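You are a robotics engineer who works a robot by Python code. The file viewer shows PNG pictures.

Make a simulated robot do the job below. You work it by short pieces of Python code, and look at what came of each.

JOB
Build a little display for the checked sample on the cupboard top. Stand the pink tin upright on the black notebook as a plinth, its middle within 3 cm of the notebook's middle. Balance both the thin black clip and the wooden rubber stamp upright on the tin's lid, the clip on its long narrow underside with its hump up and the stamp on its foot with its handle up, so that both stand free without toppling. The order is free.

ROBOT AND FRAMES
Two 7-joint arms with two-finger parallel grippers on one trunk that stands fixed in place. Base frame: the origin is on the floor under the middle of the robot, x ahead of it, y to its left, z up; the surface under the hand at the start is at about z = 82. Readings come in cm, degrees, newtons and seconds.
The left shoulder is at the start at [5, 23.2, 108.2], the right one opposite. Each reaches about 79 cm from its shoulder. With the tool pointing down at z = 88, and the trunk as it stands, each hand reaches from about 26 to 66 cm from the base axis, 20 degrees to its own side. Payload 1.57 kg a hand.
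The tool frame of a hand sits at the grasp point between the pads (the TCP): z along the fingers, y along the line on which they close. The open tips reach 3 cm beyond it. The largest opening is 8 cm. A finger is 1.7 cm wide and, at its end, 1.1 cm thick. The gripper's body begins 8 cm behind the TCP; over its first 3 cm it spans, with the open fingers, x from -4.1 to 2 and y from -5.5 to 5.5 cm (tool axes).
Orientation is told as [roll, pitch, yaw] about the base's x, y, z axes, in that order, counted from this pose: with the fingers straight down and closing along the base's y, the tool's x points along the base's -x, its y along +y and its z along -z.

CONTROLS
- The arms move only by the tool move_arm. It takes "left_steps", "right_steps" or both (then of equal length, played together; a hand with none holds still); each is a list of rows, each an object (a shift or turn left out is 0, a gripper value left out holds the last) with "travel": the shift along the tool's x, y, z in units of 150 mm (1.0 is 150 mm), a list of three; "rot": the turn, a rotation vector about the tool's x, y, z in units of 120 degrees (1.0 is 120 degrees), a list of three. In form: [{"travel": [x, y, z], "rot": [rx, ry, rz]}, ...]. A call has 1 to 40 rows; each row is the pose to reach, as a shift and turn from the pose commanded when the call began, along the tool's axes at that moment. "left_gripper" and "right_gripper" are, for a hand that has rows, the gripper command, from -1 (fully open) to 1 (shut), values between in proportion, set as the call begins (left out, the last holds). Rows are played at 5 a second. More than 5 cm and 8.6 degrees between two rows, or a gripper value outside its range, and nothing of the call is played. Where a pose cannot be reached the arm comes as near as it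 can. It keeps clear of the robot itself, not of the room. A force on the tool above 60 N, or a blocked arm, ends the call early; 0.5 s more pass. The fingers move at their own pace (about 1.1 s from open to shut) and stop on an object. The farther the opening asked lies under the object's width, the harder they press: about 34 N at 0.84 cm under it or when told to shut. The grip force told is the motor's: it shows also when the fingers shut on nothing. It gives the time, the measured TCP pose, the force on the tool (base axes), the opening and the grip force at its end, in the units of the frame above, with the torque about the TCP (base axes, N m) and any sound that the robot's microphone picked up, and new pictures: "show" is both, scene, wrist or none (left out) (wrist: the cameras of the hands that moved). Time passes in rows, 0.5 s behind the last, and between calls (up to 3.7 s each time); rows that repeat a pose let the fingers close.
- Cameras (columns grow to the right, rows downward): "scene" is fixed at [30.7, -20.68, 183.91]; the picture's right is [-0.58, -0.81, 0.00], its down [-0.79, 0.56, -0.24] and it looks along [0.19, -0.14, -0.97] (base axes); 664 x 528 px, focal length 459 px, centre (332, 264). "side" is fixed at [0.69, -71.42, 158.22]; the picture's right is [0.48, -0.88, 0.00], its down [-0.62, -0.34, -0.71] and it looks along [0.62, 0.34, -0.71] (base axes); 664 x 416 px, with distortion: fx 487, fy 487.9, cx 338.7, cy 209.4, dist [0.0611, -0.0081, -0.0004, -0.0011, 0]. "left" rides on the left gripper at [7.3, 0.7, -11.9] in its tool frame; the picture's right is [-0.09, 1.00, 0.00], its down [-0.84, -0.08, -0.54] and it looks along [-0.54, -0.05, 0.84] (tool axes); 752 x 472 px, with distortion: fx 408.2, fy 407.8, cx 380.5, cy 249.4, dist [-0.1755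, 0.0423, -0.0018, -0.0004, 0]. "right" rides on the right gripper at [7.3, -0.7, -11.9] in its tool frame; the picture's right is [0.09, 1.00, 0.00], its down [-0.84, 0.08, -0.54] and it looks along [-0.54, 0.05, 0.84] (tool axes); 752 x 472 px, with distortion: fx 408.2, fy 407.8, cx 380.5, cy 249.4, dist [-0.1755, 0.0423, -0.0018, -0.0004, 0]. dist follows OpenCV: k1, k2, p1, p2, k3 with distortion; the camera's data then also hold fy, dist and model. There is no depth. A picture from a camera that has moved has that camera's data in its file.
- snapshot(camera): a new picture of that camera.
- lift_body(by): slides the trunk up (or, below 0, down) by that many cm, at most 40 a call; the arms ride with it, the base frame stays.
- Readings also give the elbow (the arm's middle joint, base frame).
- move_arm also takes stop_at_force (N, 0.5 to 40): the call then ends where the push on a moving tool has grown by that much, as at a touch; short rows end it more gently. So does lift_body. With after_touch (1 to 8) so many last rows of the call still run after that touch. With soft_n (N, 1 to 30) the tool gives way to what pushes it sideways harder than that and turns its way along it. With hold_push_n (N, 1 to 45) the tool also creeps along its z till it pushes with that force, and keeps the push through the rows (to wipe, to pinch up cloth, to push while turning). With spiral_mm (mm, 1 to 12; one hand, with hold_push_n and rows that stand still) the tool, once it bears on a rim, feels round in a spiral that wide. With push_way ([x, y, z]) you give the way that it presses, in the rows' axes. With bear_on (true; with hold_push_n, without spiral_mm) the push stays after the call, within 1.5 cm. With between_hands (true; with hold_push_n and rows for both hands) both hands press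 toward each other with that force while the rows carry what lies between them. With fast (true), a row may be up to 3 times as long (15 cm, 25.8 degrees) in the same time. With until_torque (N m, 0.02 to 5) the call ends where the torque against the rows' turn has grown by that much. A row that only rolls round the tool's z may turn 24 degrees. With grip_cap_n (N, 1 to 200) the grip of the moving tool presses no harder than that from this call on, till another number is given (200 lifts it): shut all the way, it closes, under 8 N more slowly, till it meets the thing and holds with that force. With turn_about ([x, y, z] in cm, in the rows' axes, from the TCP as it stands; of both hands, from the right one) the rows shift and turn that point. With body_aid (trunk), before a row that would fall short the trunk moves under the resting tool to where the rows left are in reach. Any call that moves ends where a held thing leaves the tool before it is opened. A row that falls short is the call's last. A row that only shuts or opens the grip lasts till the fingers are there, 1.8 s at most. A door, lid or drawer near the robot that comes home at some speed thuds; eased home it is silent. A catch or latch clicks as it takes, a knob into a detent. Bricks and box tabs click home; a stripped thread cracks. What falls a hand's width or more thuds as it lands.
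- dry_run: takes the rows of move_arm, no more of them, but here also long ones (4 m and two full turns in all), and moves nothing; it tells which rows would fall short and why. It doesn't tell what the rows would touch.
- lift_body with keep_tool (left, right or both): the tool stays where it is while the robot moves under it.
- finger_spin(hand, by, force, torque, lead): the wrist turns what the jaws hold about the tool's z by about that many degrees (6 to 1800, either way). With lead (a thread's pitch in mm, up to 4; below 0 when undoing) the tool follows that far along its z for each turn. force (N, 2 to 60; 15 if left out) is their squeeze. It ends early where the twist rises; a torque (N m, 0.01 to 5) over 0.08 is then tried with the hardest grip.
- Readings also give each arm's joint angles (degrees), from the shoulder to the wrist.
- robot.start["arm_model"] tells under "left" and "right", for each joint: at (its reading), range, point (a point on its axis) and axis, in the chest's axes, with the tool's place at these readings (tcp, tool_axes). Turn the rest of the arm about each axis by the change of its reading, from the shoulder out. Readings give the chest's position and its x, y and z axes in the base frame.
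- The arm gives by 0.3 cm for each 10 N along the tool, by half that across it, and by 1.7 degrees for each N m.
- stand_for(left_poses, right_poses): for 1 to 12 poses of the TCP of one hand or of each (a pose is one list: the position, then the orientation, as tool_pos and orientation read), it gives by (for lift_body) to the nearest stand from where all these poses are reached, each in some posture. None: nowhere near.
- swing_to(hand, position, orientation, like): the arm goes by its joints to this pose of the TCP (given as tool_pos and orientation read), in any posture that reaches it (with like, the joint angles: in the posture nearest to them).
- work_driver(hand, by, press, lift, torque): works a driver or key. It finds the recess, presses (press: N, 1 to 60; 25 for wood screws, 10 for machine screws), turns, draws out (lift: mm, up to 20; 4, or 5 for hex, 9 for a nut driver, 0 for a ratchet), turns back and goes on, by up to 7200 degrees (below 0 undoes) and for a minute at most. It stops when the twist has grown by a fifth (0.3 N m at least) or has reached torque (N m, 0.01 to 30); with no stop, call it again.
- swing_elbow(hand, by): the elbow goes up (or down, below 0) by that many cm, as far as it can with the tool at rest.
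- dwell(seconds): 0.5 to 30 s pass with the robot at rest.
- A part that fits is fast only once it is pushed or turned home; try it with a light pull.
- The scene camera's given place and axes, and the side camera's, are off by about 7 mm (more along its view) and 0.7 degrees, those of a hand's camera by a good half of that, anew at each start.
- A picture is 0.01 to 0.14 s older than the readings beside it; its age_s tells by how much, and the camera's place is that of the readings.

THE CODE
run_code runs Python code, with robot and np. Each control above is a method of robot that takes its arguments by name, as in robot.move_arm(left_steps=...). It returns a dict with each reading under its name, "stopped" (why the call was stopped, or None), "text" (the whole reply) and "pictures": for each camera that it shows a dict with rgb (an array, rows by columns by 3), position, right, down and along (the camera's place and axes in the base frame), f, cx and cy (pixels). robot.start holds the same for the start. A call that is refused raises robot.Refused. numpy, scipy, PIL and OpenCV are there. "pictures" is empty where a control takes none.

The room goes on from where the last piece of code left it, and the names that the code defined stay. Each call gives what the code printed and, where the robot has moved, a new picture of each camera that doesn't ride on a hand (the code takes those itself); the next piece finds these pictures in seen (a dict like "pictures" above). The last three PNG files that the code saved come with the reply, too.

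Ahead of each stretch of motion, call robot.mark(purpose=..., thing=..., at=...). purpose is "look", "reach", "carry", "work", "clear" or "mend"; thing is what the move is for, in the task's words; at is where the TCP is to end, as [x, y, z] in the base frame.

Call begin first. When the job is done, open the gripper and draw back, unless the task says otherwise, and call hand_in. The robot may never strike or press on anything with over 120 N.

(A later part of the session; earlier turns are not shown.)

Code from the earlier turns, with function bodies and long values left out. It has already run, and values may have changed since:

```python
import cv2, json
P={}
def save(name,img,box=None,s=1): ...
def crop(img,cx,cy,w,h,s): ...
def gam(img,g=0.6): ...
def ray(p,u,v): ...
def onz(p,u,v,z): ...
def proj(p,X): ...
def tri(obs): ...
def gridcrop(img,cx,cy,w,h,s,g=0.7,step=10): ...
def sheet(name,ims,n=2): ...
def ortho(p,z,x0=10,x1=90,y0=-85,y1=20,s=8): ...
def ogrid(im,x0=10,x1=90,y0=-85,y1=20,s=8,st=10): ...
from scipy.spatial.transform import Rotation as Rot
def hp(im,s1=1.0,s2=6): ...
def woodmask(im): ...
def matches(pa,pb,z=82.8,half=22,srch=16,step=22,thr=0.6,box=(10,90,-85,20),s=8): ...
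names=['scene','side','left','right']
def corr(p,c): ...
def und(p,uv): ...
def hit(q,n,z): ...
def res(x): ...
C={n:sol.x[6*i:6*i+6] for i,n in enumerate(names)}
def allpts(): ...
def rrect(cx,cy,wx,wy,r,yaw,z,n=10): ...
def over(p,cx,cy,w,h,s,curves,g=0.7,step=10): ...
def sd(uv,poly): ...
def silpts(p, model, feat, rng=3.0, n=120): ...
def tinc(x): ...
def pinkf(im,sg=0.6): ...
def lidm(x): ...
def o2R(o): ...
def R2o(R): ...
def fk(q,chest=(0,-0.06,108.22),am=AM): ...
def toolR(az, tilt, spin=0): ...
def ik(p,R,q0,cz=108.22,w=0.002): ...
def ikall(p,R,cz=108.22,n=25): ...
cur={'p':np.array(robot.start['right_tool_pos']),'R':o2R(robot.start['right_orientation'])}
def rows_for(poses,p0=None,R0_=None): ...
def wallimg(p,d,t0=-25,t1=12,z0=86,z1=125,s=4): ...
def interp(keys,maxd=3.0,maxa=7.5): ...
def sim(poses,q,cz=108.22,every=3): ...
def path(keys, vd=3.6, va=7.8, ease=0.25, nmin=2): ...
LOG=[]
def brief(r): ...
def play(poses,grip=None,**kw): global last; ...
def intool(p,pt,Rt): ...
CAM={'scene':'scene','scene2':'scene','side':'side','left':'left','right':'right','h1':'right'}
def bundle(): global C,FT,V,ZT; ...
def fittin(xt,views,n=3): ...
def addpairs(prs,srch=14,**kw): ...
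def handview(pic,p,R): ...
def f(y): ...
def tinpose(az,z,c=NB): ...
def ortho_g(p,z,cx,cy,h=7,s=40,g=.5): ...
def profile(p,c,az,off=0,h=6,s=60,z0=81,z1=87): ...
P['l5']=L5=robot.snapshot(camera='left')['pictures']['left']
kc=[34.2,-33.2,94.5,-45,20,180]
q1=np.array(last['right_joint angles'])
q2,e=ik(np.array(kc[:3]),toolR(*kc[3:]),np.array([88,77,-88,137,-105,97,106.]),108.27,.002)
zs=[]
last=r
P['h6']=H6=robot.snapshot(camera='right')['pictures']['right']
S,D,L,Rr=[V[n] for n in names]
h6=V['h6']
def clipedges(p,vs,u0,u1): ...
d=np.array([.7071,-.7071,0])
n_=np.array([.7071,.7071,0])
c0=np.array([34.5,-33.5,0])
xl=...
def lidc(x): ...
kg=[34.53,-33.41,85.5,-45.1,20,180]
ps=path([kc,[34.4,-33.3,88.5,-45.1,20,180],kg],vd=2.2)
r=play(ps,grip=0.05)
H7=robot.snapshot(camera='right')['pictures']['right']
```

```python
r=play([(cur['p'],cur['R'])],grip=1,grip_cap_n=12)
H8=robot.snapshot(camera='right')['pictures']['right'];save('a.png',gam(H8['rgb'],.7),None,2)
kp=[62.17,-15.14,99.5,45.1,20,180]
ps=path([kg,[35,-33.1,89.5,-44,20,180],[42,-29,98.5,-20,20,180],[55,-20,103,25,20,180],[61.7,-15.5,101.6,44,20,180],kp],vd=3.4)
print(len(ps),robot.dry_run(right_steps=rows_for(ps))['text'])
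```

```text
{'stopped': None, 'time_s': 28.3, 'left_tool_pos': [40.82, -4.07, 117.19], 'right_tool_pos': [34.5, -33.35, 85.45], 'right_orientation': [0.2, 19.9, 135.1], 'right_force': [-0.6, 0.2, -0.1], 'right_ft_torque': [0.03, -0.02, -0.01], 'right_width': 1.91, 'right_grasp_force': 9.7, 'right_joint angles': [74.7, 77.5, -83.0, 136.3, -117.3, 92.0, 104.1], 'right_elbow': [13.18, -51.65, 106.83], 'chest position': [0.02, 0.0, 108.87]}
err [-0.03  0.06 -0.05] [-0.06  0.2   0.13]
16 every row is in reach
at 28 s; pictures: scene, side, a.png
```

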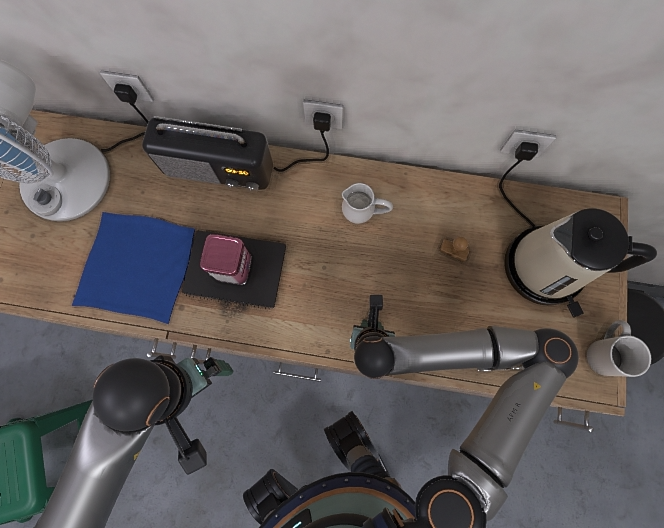

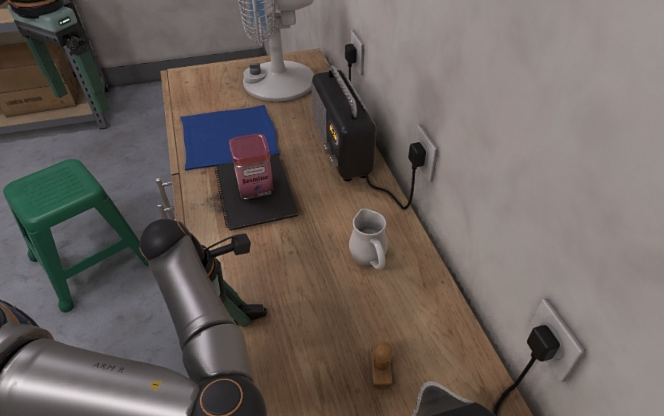

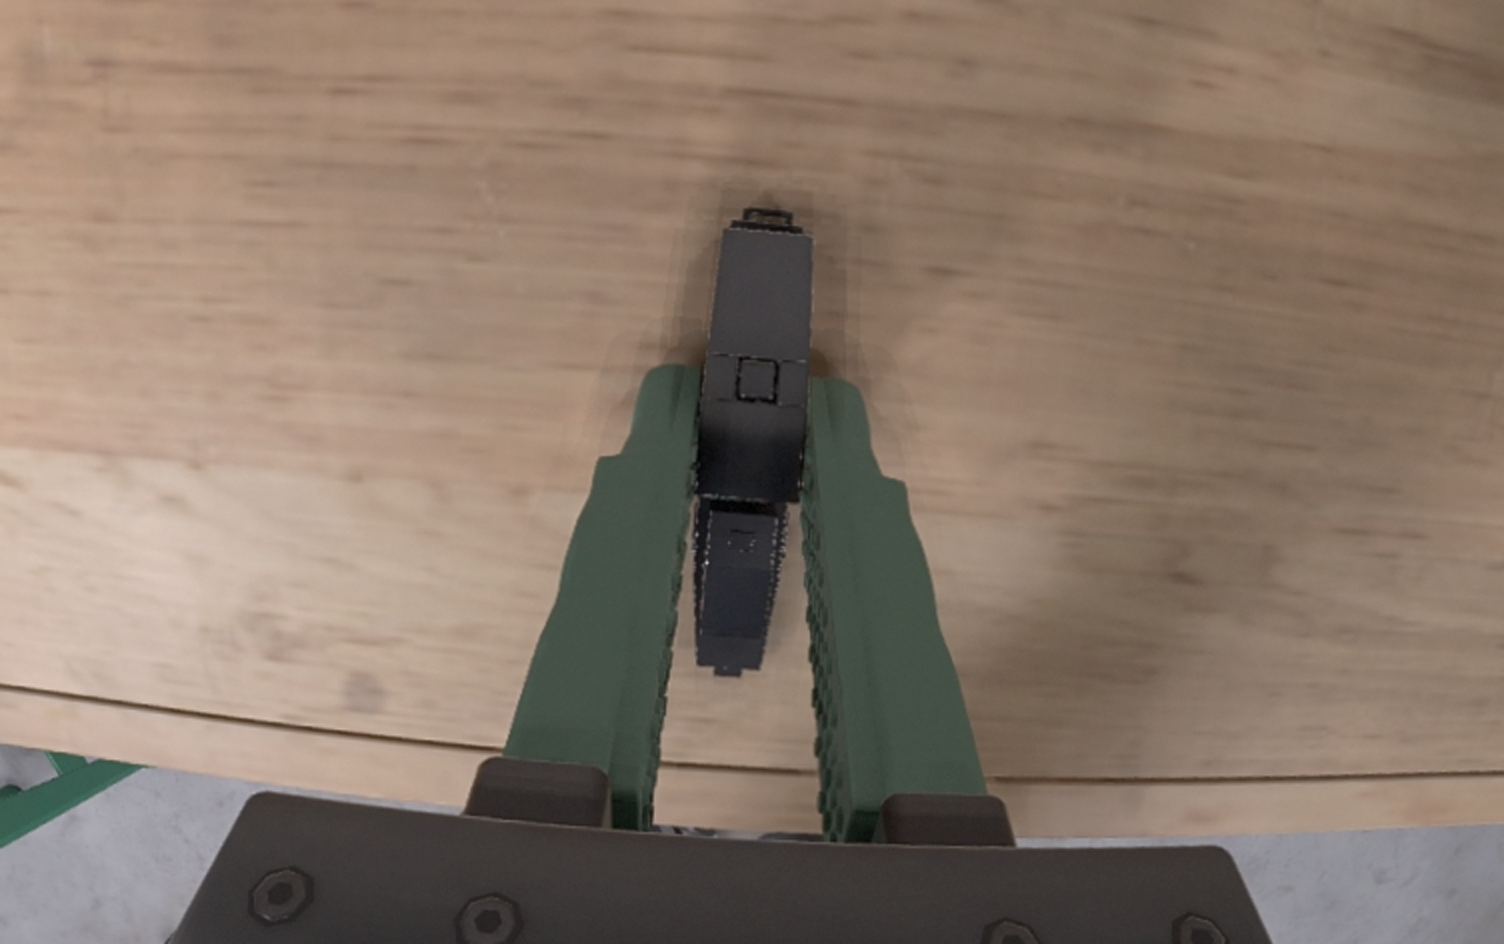

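```python
robot.mark(purpose='carry',thing='thin black clip',at=[62.17,-15.14,98.2])
r=play(ps)
H9=robot.snapshot(camera='right')['pictures']['right'];L9=robot.snapshot(camera='left')['pictures']['left']
h9=corr(H9,C['right']);hv=handview(H9,np.array(r['right_tool_pos']),o2R(r['right_orientation']));print(h9['position'],hv['position'])
sheet('a.png',[over(h9,400,220,360,360,3,lidc(xl)[:2],step=20)],1)
sheet('b.png',[over(corr(L9,C['left']),310,300,140,140,6,lidc(xl)[:1],step=20)],1)
```

```text
{'stopped': None, 'time_s': 31.9, 'left_tool_pos': [40.82, -4.08, 117.19], 'right_tool_pos': [62.17, -15.06, 99.52], 'right_orientation': [0.1, 19.9, -134.7], 'right_force': [0.2, 0.0, 0.0], 'right_ft_torque': [-0.02, -0.02, 0.01], 'right_width': 1.91, 'right_grasp_force': 9.4, 'right_joint angles': [93.3, 22.5, -72.1, 54.8, -94.2, 88.0, -13.2], 'right_elbow': [33.0, -32.73, 110.79], 'chest position': [-0.02, -0.03, 108.7]}
err [0.   0.08 0.02] [-0.14  0.    0.17]
[ 63.74959448 -12.69408966 112.99492672] [ 63.81631419 -12.72658691 112.90756427]
at 32 s; pictures: scene, side, a.png, b.png
```

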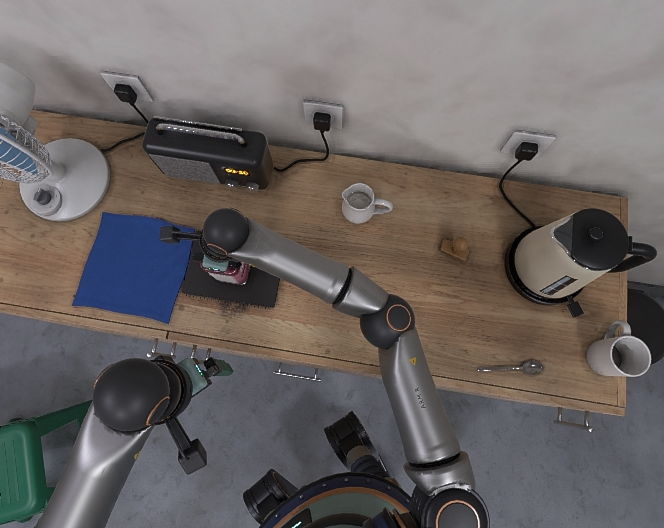

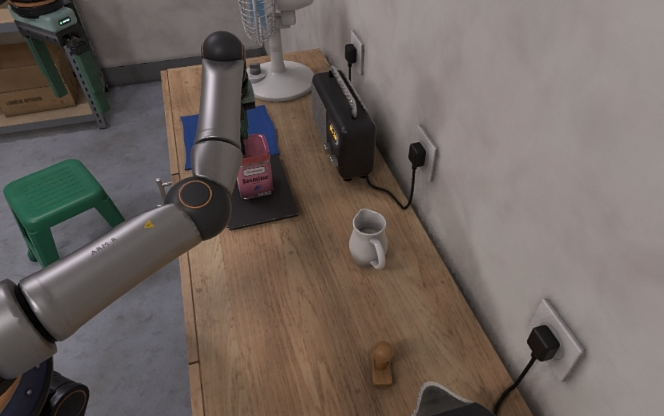

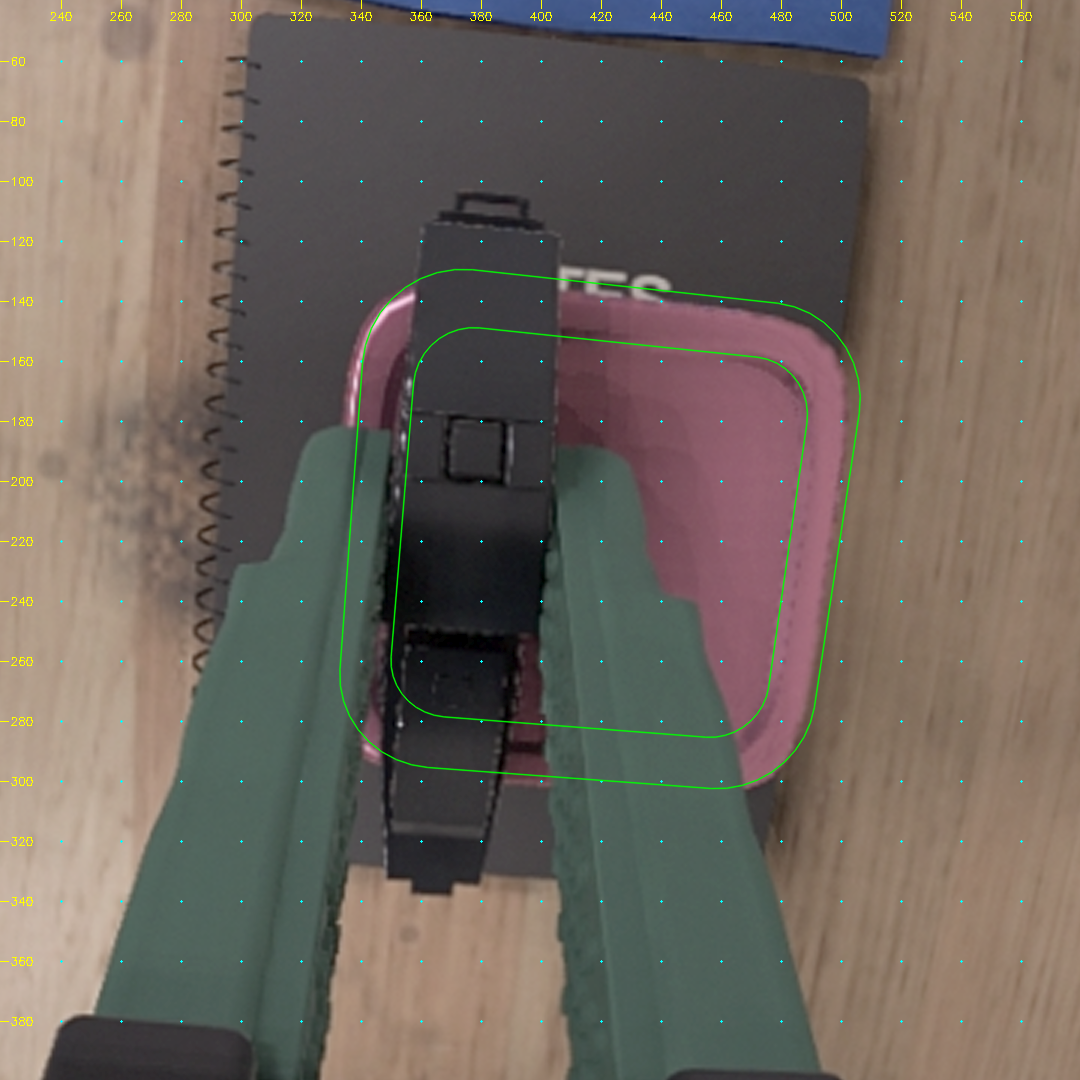

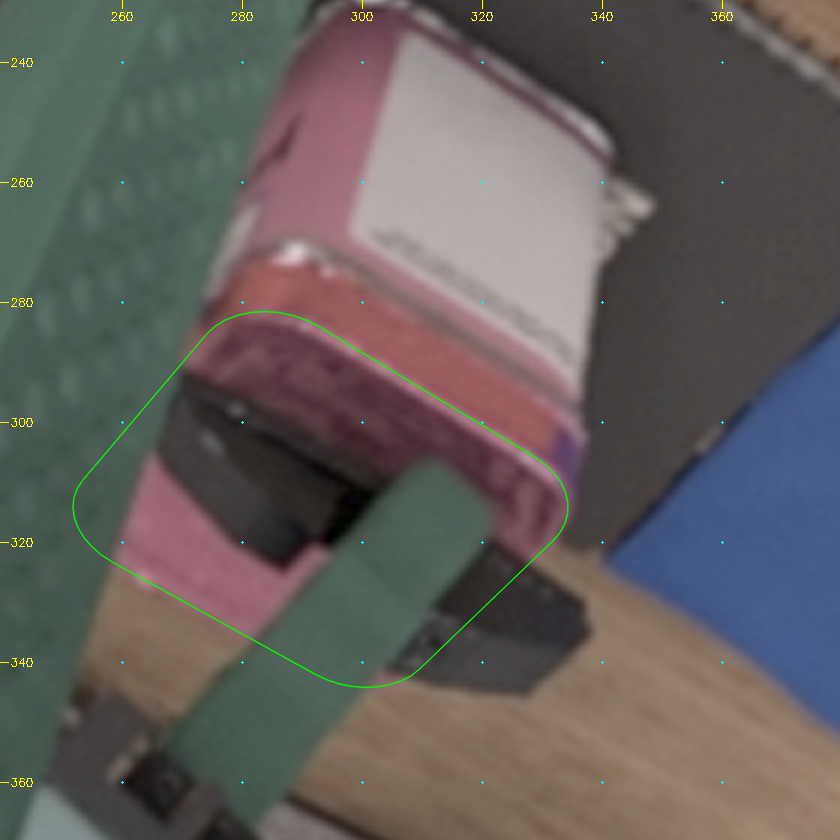

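```python
Rp=cur['R']
pts=[(62.05,-15.14,99.2),(61.93,-15.14,98.85)]+[(61.9,-15.14,z) for z in(98.6,98.45,98.33,98.23,98.13,98.03,97.93,97.83,97.73,97.63)]
r=play([(np.array(p),Rp) for p in pts],stop_at_force=2.5)
H10=robot.snapshot(camera='right')['pictures']['right'];L10=robot.snapshot(camera='left')['pictures']['left']
sheet('a.png',[over(corr(H10,C['right']),400,220,360,360,3,lidc(xl)[:2],step=20)],1)
sheet('b.png',[over(corr(L10,C['left']),310,300,140,140,6,[],step=20)],1)
```

```text
{'stopped': "stopped in row 9 (right hand): the force on the tool changed by as much as was asked; the commanded pose now lies on the row's line, as far along as the tool got", 'time_s': 34.1, 'left_tool_pos': [40.81, -4.07, 117.19], 'right_tool_pos': [61.96, -15.1, 98.39], 'right_orientation': [0.2, 19.9, -134.9], 'right_force': [-1.0, -0.4, 0.2], 'right_ft_torque': [-0.01, 0.02, 0.05], 'right_width': 1.91, 'right_grasp_force': 10.0, 'right_joint angles': [91.8, 23.8, -72.3, 57.6, -94.6, 86.8, -11.9], 'right_elbow': [32.87, -33.3, 110.49], 'chest position': [-0.04, -0.03, 108.7]}
time_s: 34.1
left_tool_pos: [40.81, -4.07, 117.19]
left_orientation: [0.0, 0.1, 0.1]
left_force: [-0.8, 0.6, 0.0]
left_ft_torque: [-0.01, 0.0, -0.01]
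left_width: 8.02
left_grasp_force: 0.1
left_joint angles: [124.5, -5.2, -80.5, 52.3, -64.3, 114.4, -113.9]
left_elbow: [28.96, 18.62, 125.52]
right_tool_pos: [61.96, -15.1, 98.39]
right_orientation: [0.2, 19.9, -134.9]
right_force: [-1.0, -0.4, 0.2]
right_ft_torque: [-0.01, 0.02, 0.05]
right_width: 1.91
right_grasp_force: 10.0
right_joint angles: [91.8, 23.8, -72.3, 57.6, -94.6, 86.8, -11.9]
right_elbow: [32.87, -33.3, 110.49]
right joints allow a turn about the tool's z of: [180.0, -160.0]
trunk travel left (down, up): [-25.7, 18.6]
chest position: [-0.04, -0.03, 108.7]
chest axes: [[1.0, 0.0, 0.0001], [0.0, 1.0, 0.0], [-0.0001, 0.0, 1.0]]
stopped in row 9 (right hand): the force on the tool changed by as much as was asked; the commanded pose now lies on the row's line, as far along as the tool got
err [0.06 0.04 0.76] [-0.2  -0.06 -0.07]
at 34 s; pictures: scene, side, a.png, b.png
```

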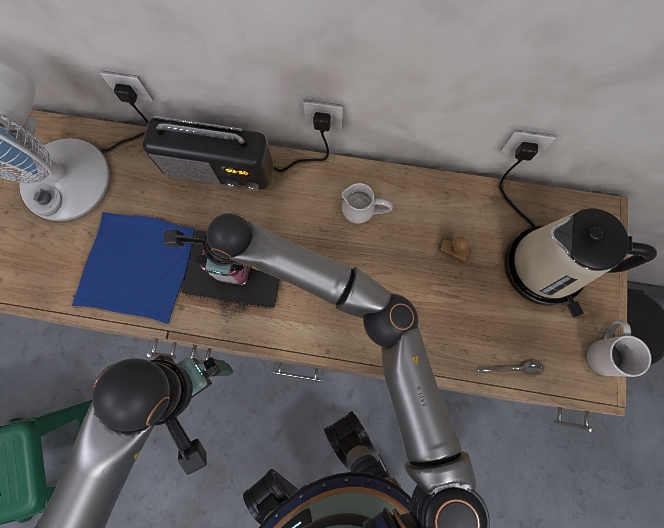

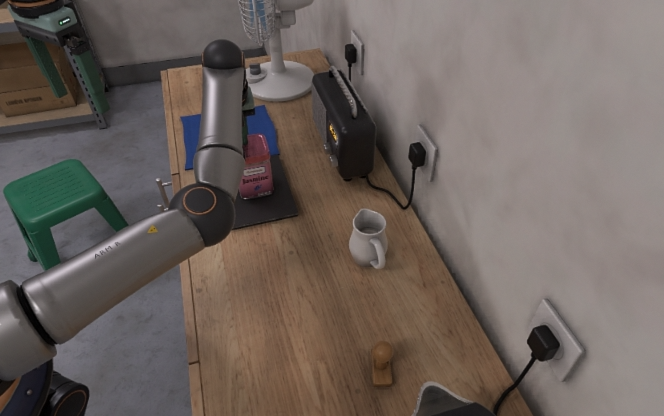

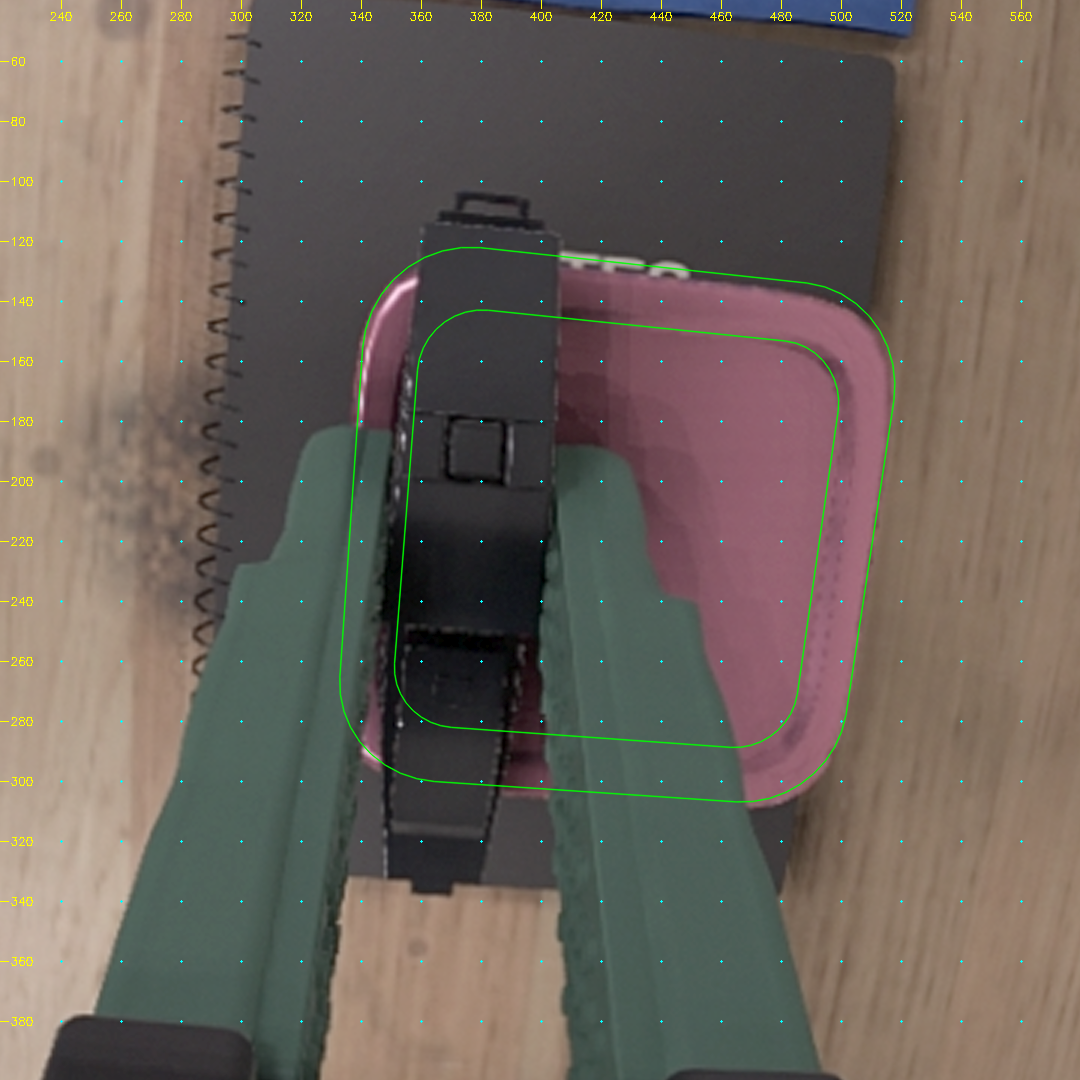

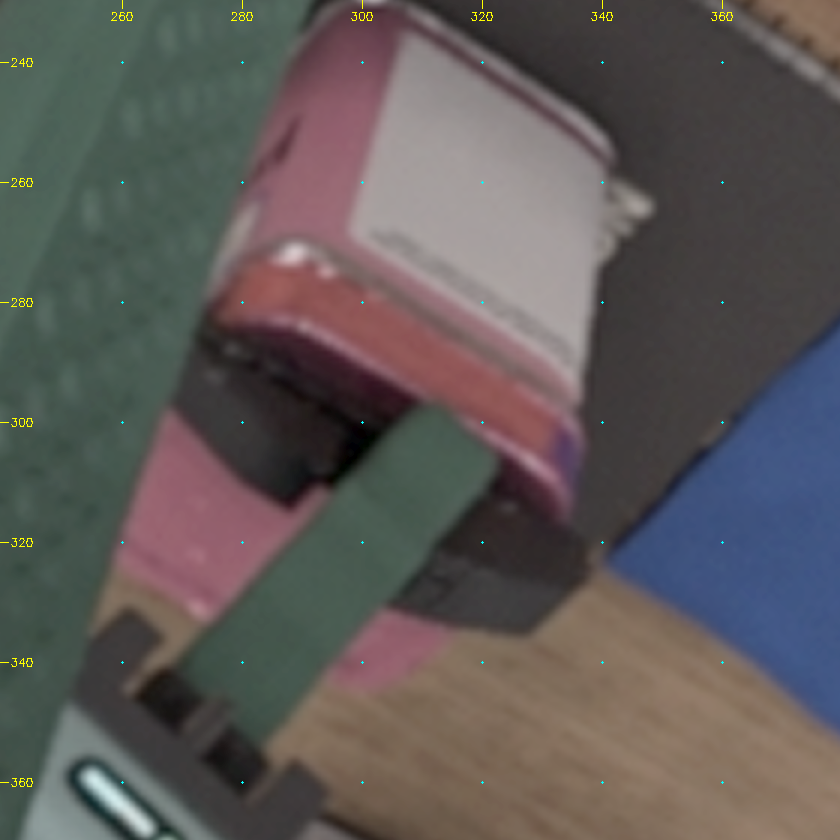

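```python
cur['p']=np.array([61.9,-15.14,98.36]);cur['R']=Rp
robot.mark(purpose='clear',thing='thin black clip',at=[61.2,-15.8,103])
r=play([(cur['p'],cur['R'])],grip=-0.05)
H11=robot.snapshot(camera='right')['pictures']['right'];L11=robot.snapshot(camera='left')['pictures']['left']
sheet('a.png',[over(corr(H11,C['right']),400,220,360,360,3,[],step=20)],1)
ball=tri([(S,460,243.5),(D,382.5,351.5),(Rr,146.5,120)])[0];print(ball)
def stampk(b,az,back=1.5,up=0,t=30): return [*(np.array(b)-back*toolR(az,t,180)[:,2]+[0,0,up]),az,t,180]
ks=stampk(ball,-63,5.0,2.5)
ps=path([[*cur['p'],45.1,20,180],[61.5,-15.55,101.5,45,20,180],[59.3,-19,104.5,37,21,180],[46,-40,104,-20,26,180],[37.3,-55.5,98.5,-58,30,180],ks],vd=3.6)
print(np.round(ks,1),len(ps),robot.dry_run(right_steps=rows_for(ps))['text'])
q=sim(ps,np.array(r['right_joint angles']),108.7)
```

```text
{'stopped': None, 'time_s': 35.0, 'left_tool_pos': [40.82, -4.07, 117.19], 'right_tool_pos': [61.95, -15.09, 98.38], 'right_orientation': [0.1, 19.9, -134.9], 'right_force': [0.0, 0.0, -0.3], 'right_ft_torque': [-0.01, 0.0, -0.03], 'right_width': 4.15, 'right_grasp_force': 0.1, 'right_joint angles': [91.8, 23.8, -72.3, 57.6, -94.6, 86.8, -11.9], 'right_elbow': [32.87, -33.3, 110.49], 'chest position': [-0.03, -0.03, 108.7]}
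err [0.05 0.05 0.02] [-0.14  0.   -0.03]
[ 37.75 -59.61  87.91]
[ 36.6 -57.4  94.7 -63.   30.  180. ] 19 every row is in reach
0 [ 62. -15. 100.] [ 93.  23. -72.  56. -94.  88. -12.] 0.0 el [ 33. -33. 111.] wr [ 57. -20. 119.]
3 [ 58. -21. 104.] [ 97.  36. -70.  73. -94.  93.   5.] 0.01 el [ 30. -39. 112.] wr [ 52. -25. 124.]
6 [ 53. -29. 104.] [ 96.  53. -69.  92. -97.  95.  28.] 0.0 el [ 24. -46. 111.] wr [ 45. -30. 124.]
9 [ 48. -37. 104.] [  95.   67.  -68.  104. -100.   98.   45.] 0.0 el [ 18. -50. 111.] wr [ 39. -35. 123.]
12 [ 43. -45. 103.] [  95.   81.  -69.  110. -105.  100.   58.] 0.0 el [ 12. -52. 110.] wr [ 35. -40. 122.]
15 [ 38. -54. 100.] [  91.   92.  -72.  111. -112.   97.   67.] 0.0 el [  6. -53. 109.] wr [ 32. -45. 118.]
18 [ 37. -57.  95.] [  86.   96.  -78.  109. -116.   90.   75.] 0.0 el [  4. -53. 109.] wr [ 32. -48. 113.]
at 35 s; pictures: scene, side, a.png
```

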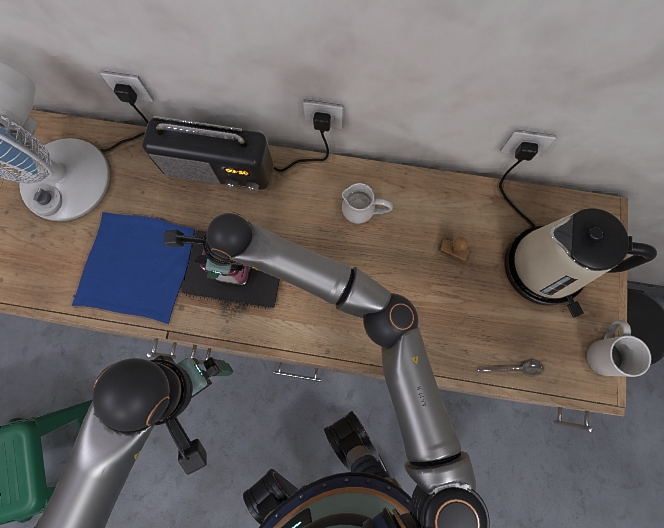

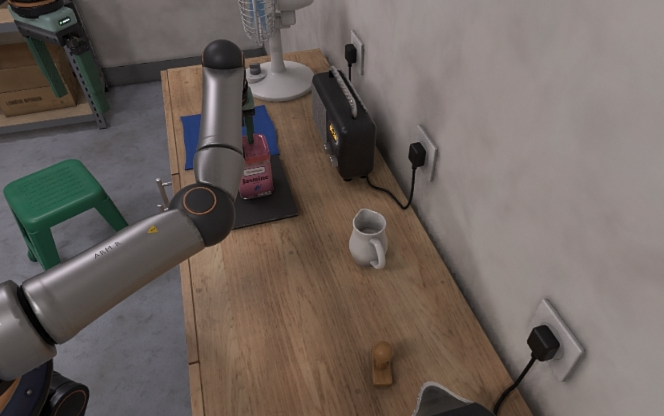

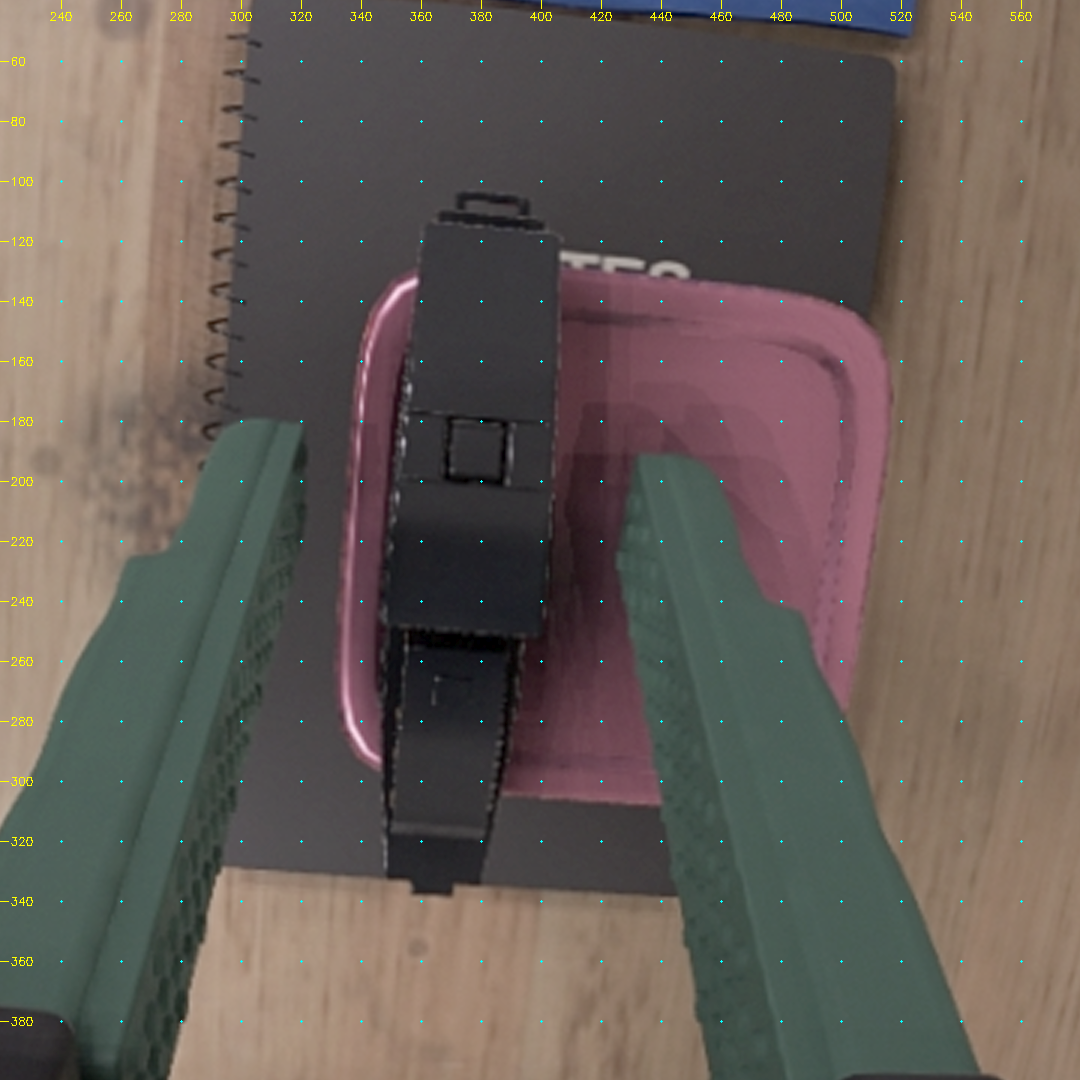

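```python
ps=path([[*cur['p'],45.1,20,180],[61.6,-15.44,102.6,45,20,180],[59.3,-19,105.3,37,21,180],[46,-40,104,-20,26,180],[37.3,-55.5,98.5,-58,30,180],ks],vd=3.4)
print([np.round(p,1) for p,_ in ps[:4]],len(ps),robot.dry_run(right_steps=rows_for(ps))['text'])
robot.mark(purpose='reach',thing='wooden rubber stamp',at=[float(a) for a in stampk(ball,-63)[:3]])
r=play(ps,grip=-0.5)
P['h12']=H12=robot.snapshot(camera='right')['pictures']['right'];CAM['h12']='right';save('a.png',H12['rgb'],None,2)
sheet('b.png',[gridcrop(seen['scene']['rgb'],226,260,80,80,7),gridcrop(seen['side']['rgb'],250,160,80,80,7)])
```

```text
[array([ 61.9, -15.2,  99.6]), array([ 61.7, -15.4, 102.2]), array([ 60.6, -17. , 104.5]), array([ 58.9, -19.6, 105.3])] 20 every row is in reach
{'stopped': None, 'time_s': 39.4, 'left_tool_pos': [40.81, -4.07, 117.2], 'right_tool_pos': [36.5, -57.37, 94.59], 'right_orientation': [-0.2, 30.0, 116.9], 'right_force': [0.0, -0.1, 0.7], 'right_ft_torque': [0.0, 0.02, -0.01], 'right_width': 5.99, 'right_grasp_force': 0.1, 'right_joint angles': [80.9, 96.3, -74.0, 109.5, -115.8, 88.7, 75.3], 'right_elbow': [4.01, -52.58, 109.48], 'chest position': [-0.04, -0.03, 108.7]}
err [-0.12  0.01 -0.15] [ 0.08 -0.15  0.  ]
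at 40 s; pictures: scene, side, a.png, b.png
```

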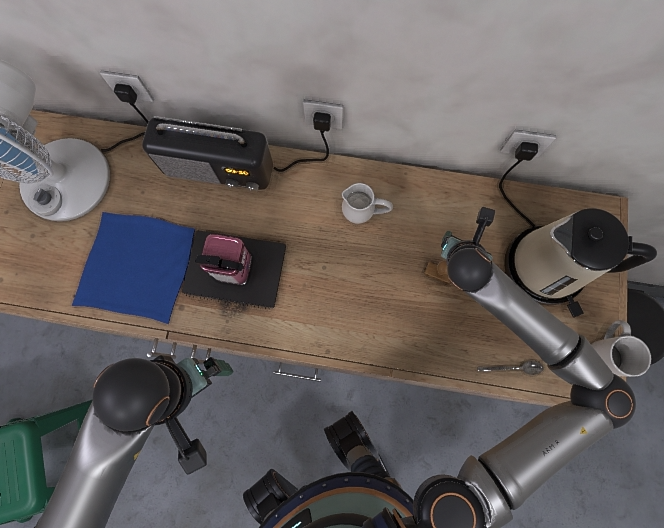

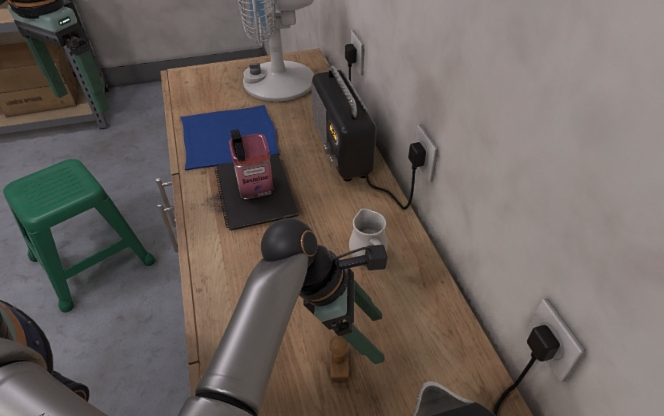

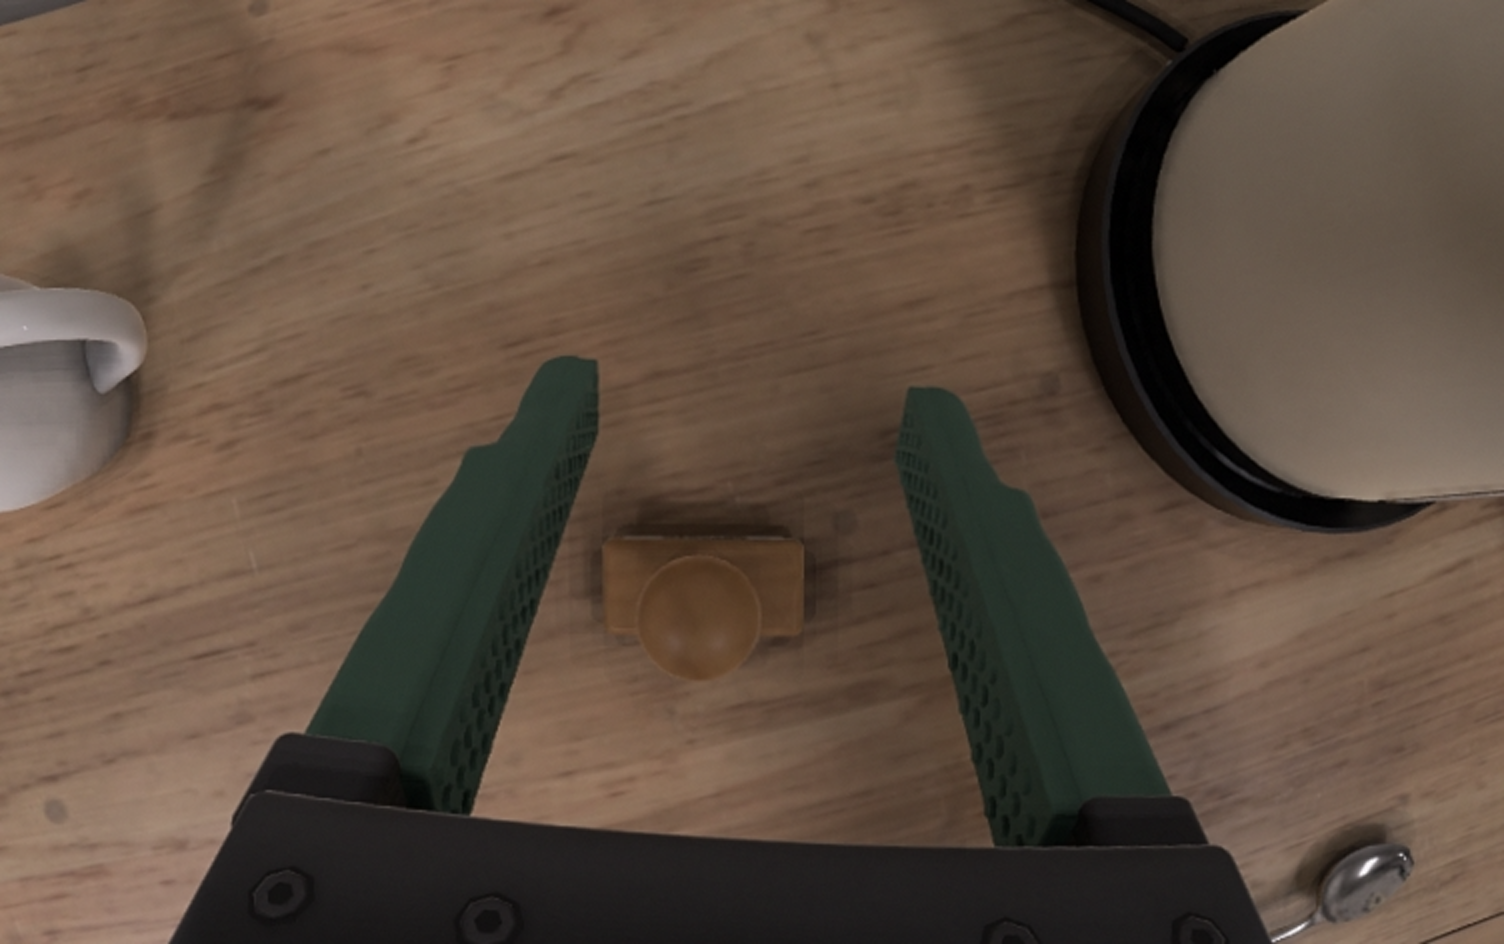

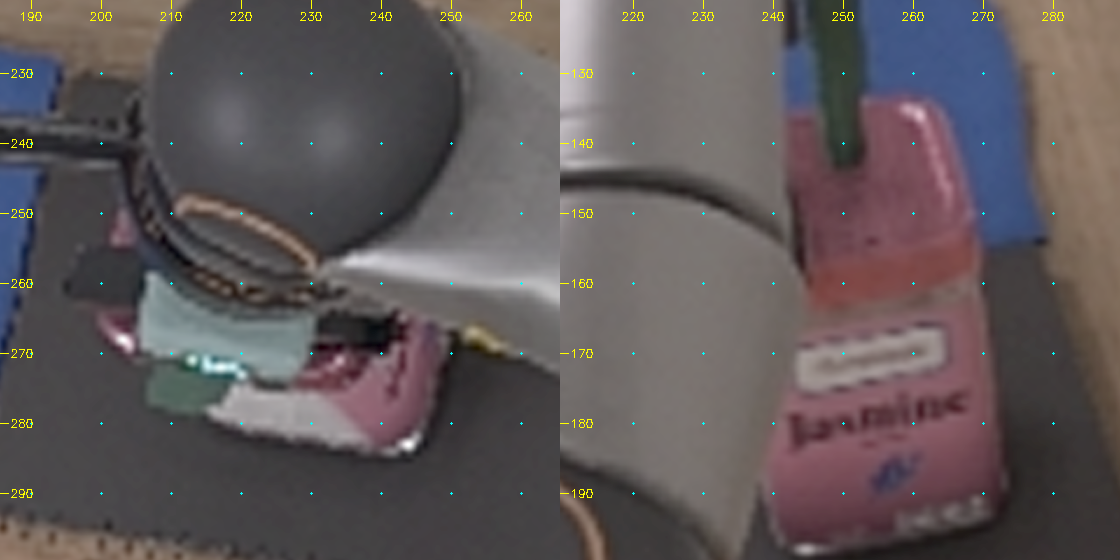

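```python
N={c:robot.snapshot(camera=c)['pictures'][c] for c in names}
S12,D12,L12,R12=[corr(N[c],C[c]) for c in names]
print('diff hand',np.abs(cv2.GaussianBlur(N['right']['rgb'].astype(np.float32)-H12['rgb'],(0,0),2))[250:350,290:410].max())
sheet('a.png',[gridcrop(R12['rgb'],350,300,120,120,5),gridcrop(D12['rgb'],340,360,60,60,10),gridcrop(S12['rgb'],440,270,60,60,10)],3)
sheet('b.png',[over(S12,226,260,80,80,7,lidc(xl)[:1]),over(D12,250,160,80,80,7,lidc(xl)[:1]),over(L12,305,295,140,140,4,lidc(xl)[:1],step=20)],3)
df=lambda a,b:np.clip(np.abs(cv2.GaussianBlur(a.astype(np.float32)-b,(0,0),1))*4,0,255).astype(np.uint8)
save('c.png',np.vstack([df(N['scene']['rgb'],P['scene6']['rgb']),df(N['side']['rgb'],P['side6']['rgb'])]))
print(LOG[-1]['text'])
```

```text
diff hand 58.34704
time_s: 39.4
left_tool_pos: [40.81, -4.07, 117.2]
left_orientation: [0.0, 0.1, 0.1]
left_force: [-0.8, -0.2, 0.1]
left_ft_torque: [-0.01, 0.0, 0.01]
left_width: 8.02
left_grasp_force: 0.2
left_joint angles: [124.5, -5.2, -80.5, 52.3, -64.3, 114.4, -113.9]
left_elbow: [28.96, 18.62, 125.52]
right_tool_pos: [36.5, -57.37, 94.59]
right_orientation: [-0.2, 30.0, 116.9]
right_force: [0.0, -0.1, 0.7]
right_ft_torque: [0.0, 0.02, -0.01]
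right_width: 5.99
right_grasp_force: 0.1
right_joint angles: [80.9, 96.3, -74.0, 109.5, -115.8, 88.7, 75.3]
right_elbow: [4.01, -52.58, 109.48]
right joints allow a turn about the tool's z of: [90.0, -240.0]
trunk travel left (down, up): [-25.7, 18.6]
chest position: [-0.04, -0.03, 108.7]
chest axes: [[1.0, 0.0, 0.0001], [0.0, 1.0, 0.0], [-0.0001, 0.0, 1.0]]
at 40 s; pictures: a.png, b.png, c.png
```

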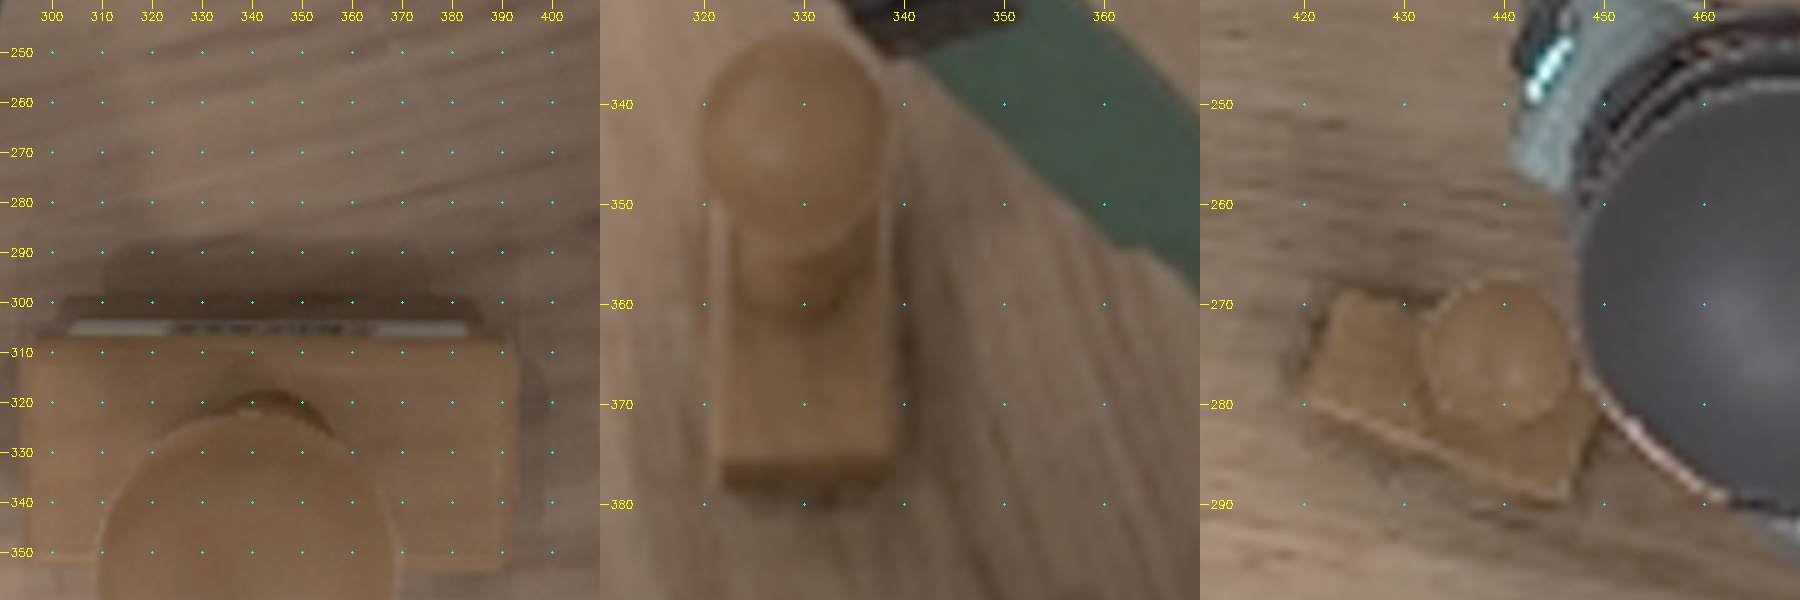

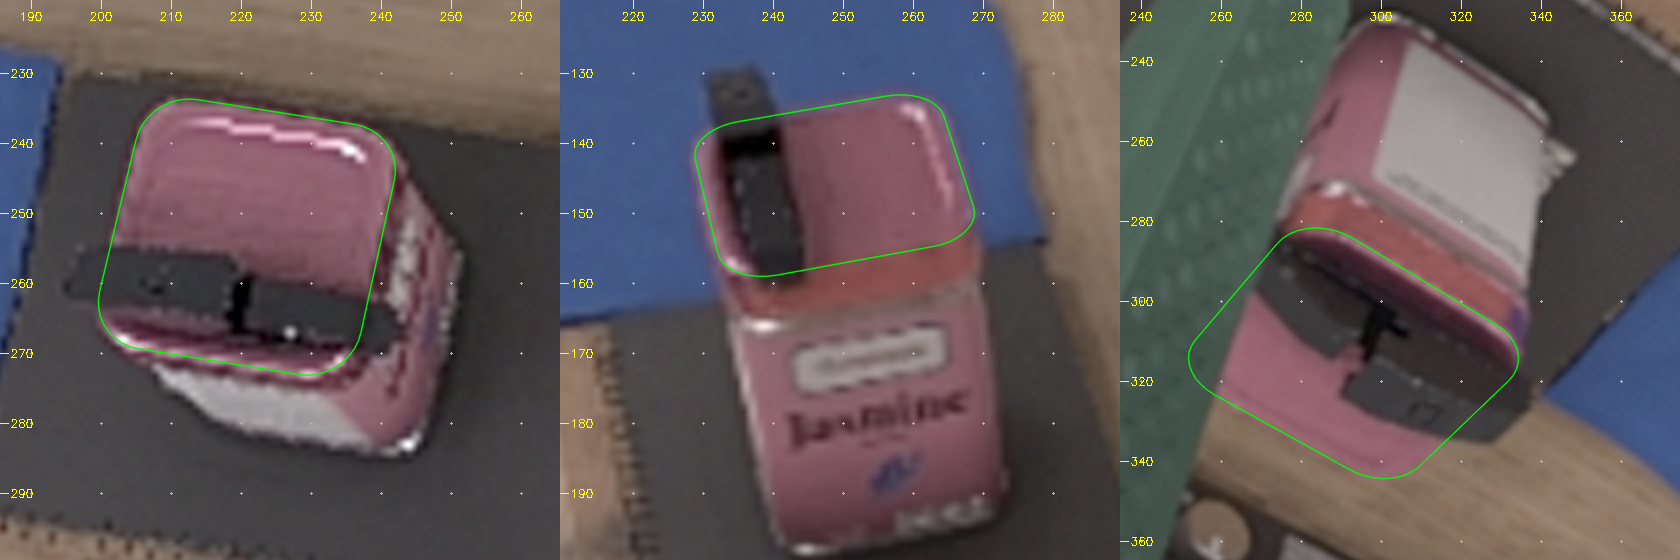

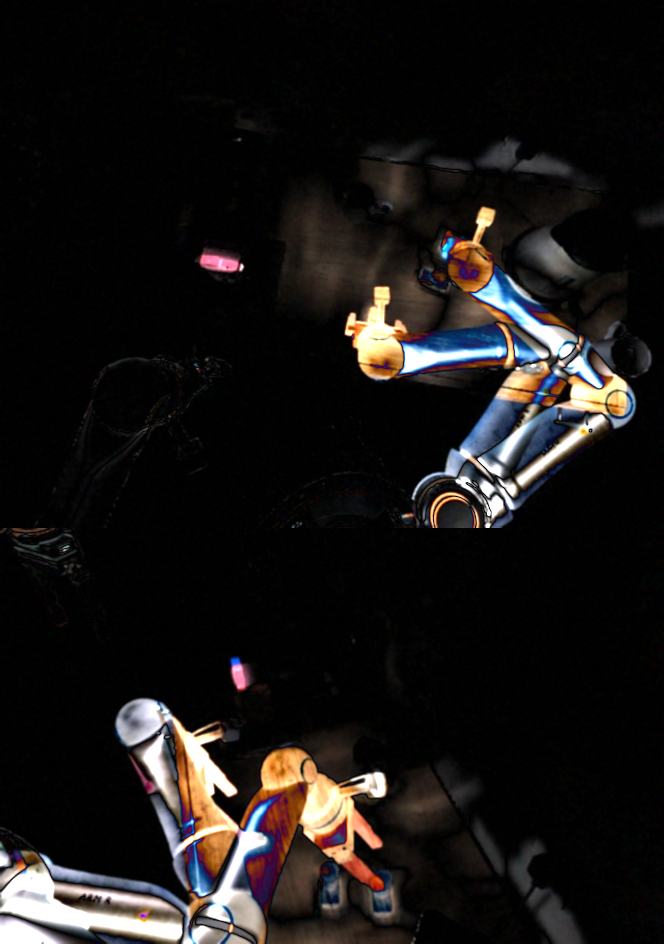

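```python
prev=N
for i in range(3):
    rr={c:robot.snapshot(camera=c) for c in ('right','side','scene')};N2={c:rr[c]['pictures'][c] for c in rr}
    print(rr['right'].get('time_s'),[np.abs(cv2.GaussianBlur(N2[c]['rgb'].astype(np.float32)-prev[c]['rgb'],(0,0),2))[b].max().round(1) for c,b in(('right',np.s_[270:400,270:410]),('side',np.s_[325:390,300:350]))])
    prev=N2
R13,D13,S13=[corr(N2[c],C[c]) for c in('right','side','scene')]
sheet('a.png',[gridcrop(R13['rgb'],343,340,120,120,5),gridcrop(D13['rgb'],330,357,60,60,10),gridcrop(S13['rgb'],436,277,60,60,10)],3)
save('b.png',R13['rgb'],None,1.5)
```

```text
None [np.float32(12.8), np.float32(0.9)]
None [np.float32(13.3), np.float32(1.2)]
None [np.float32(11.0), np.float32(0.8)]
at 40 s; pictures: a.png, b.png
```

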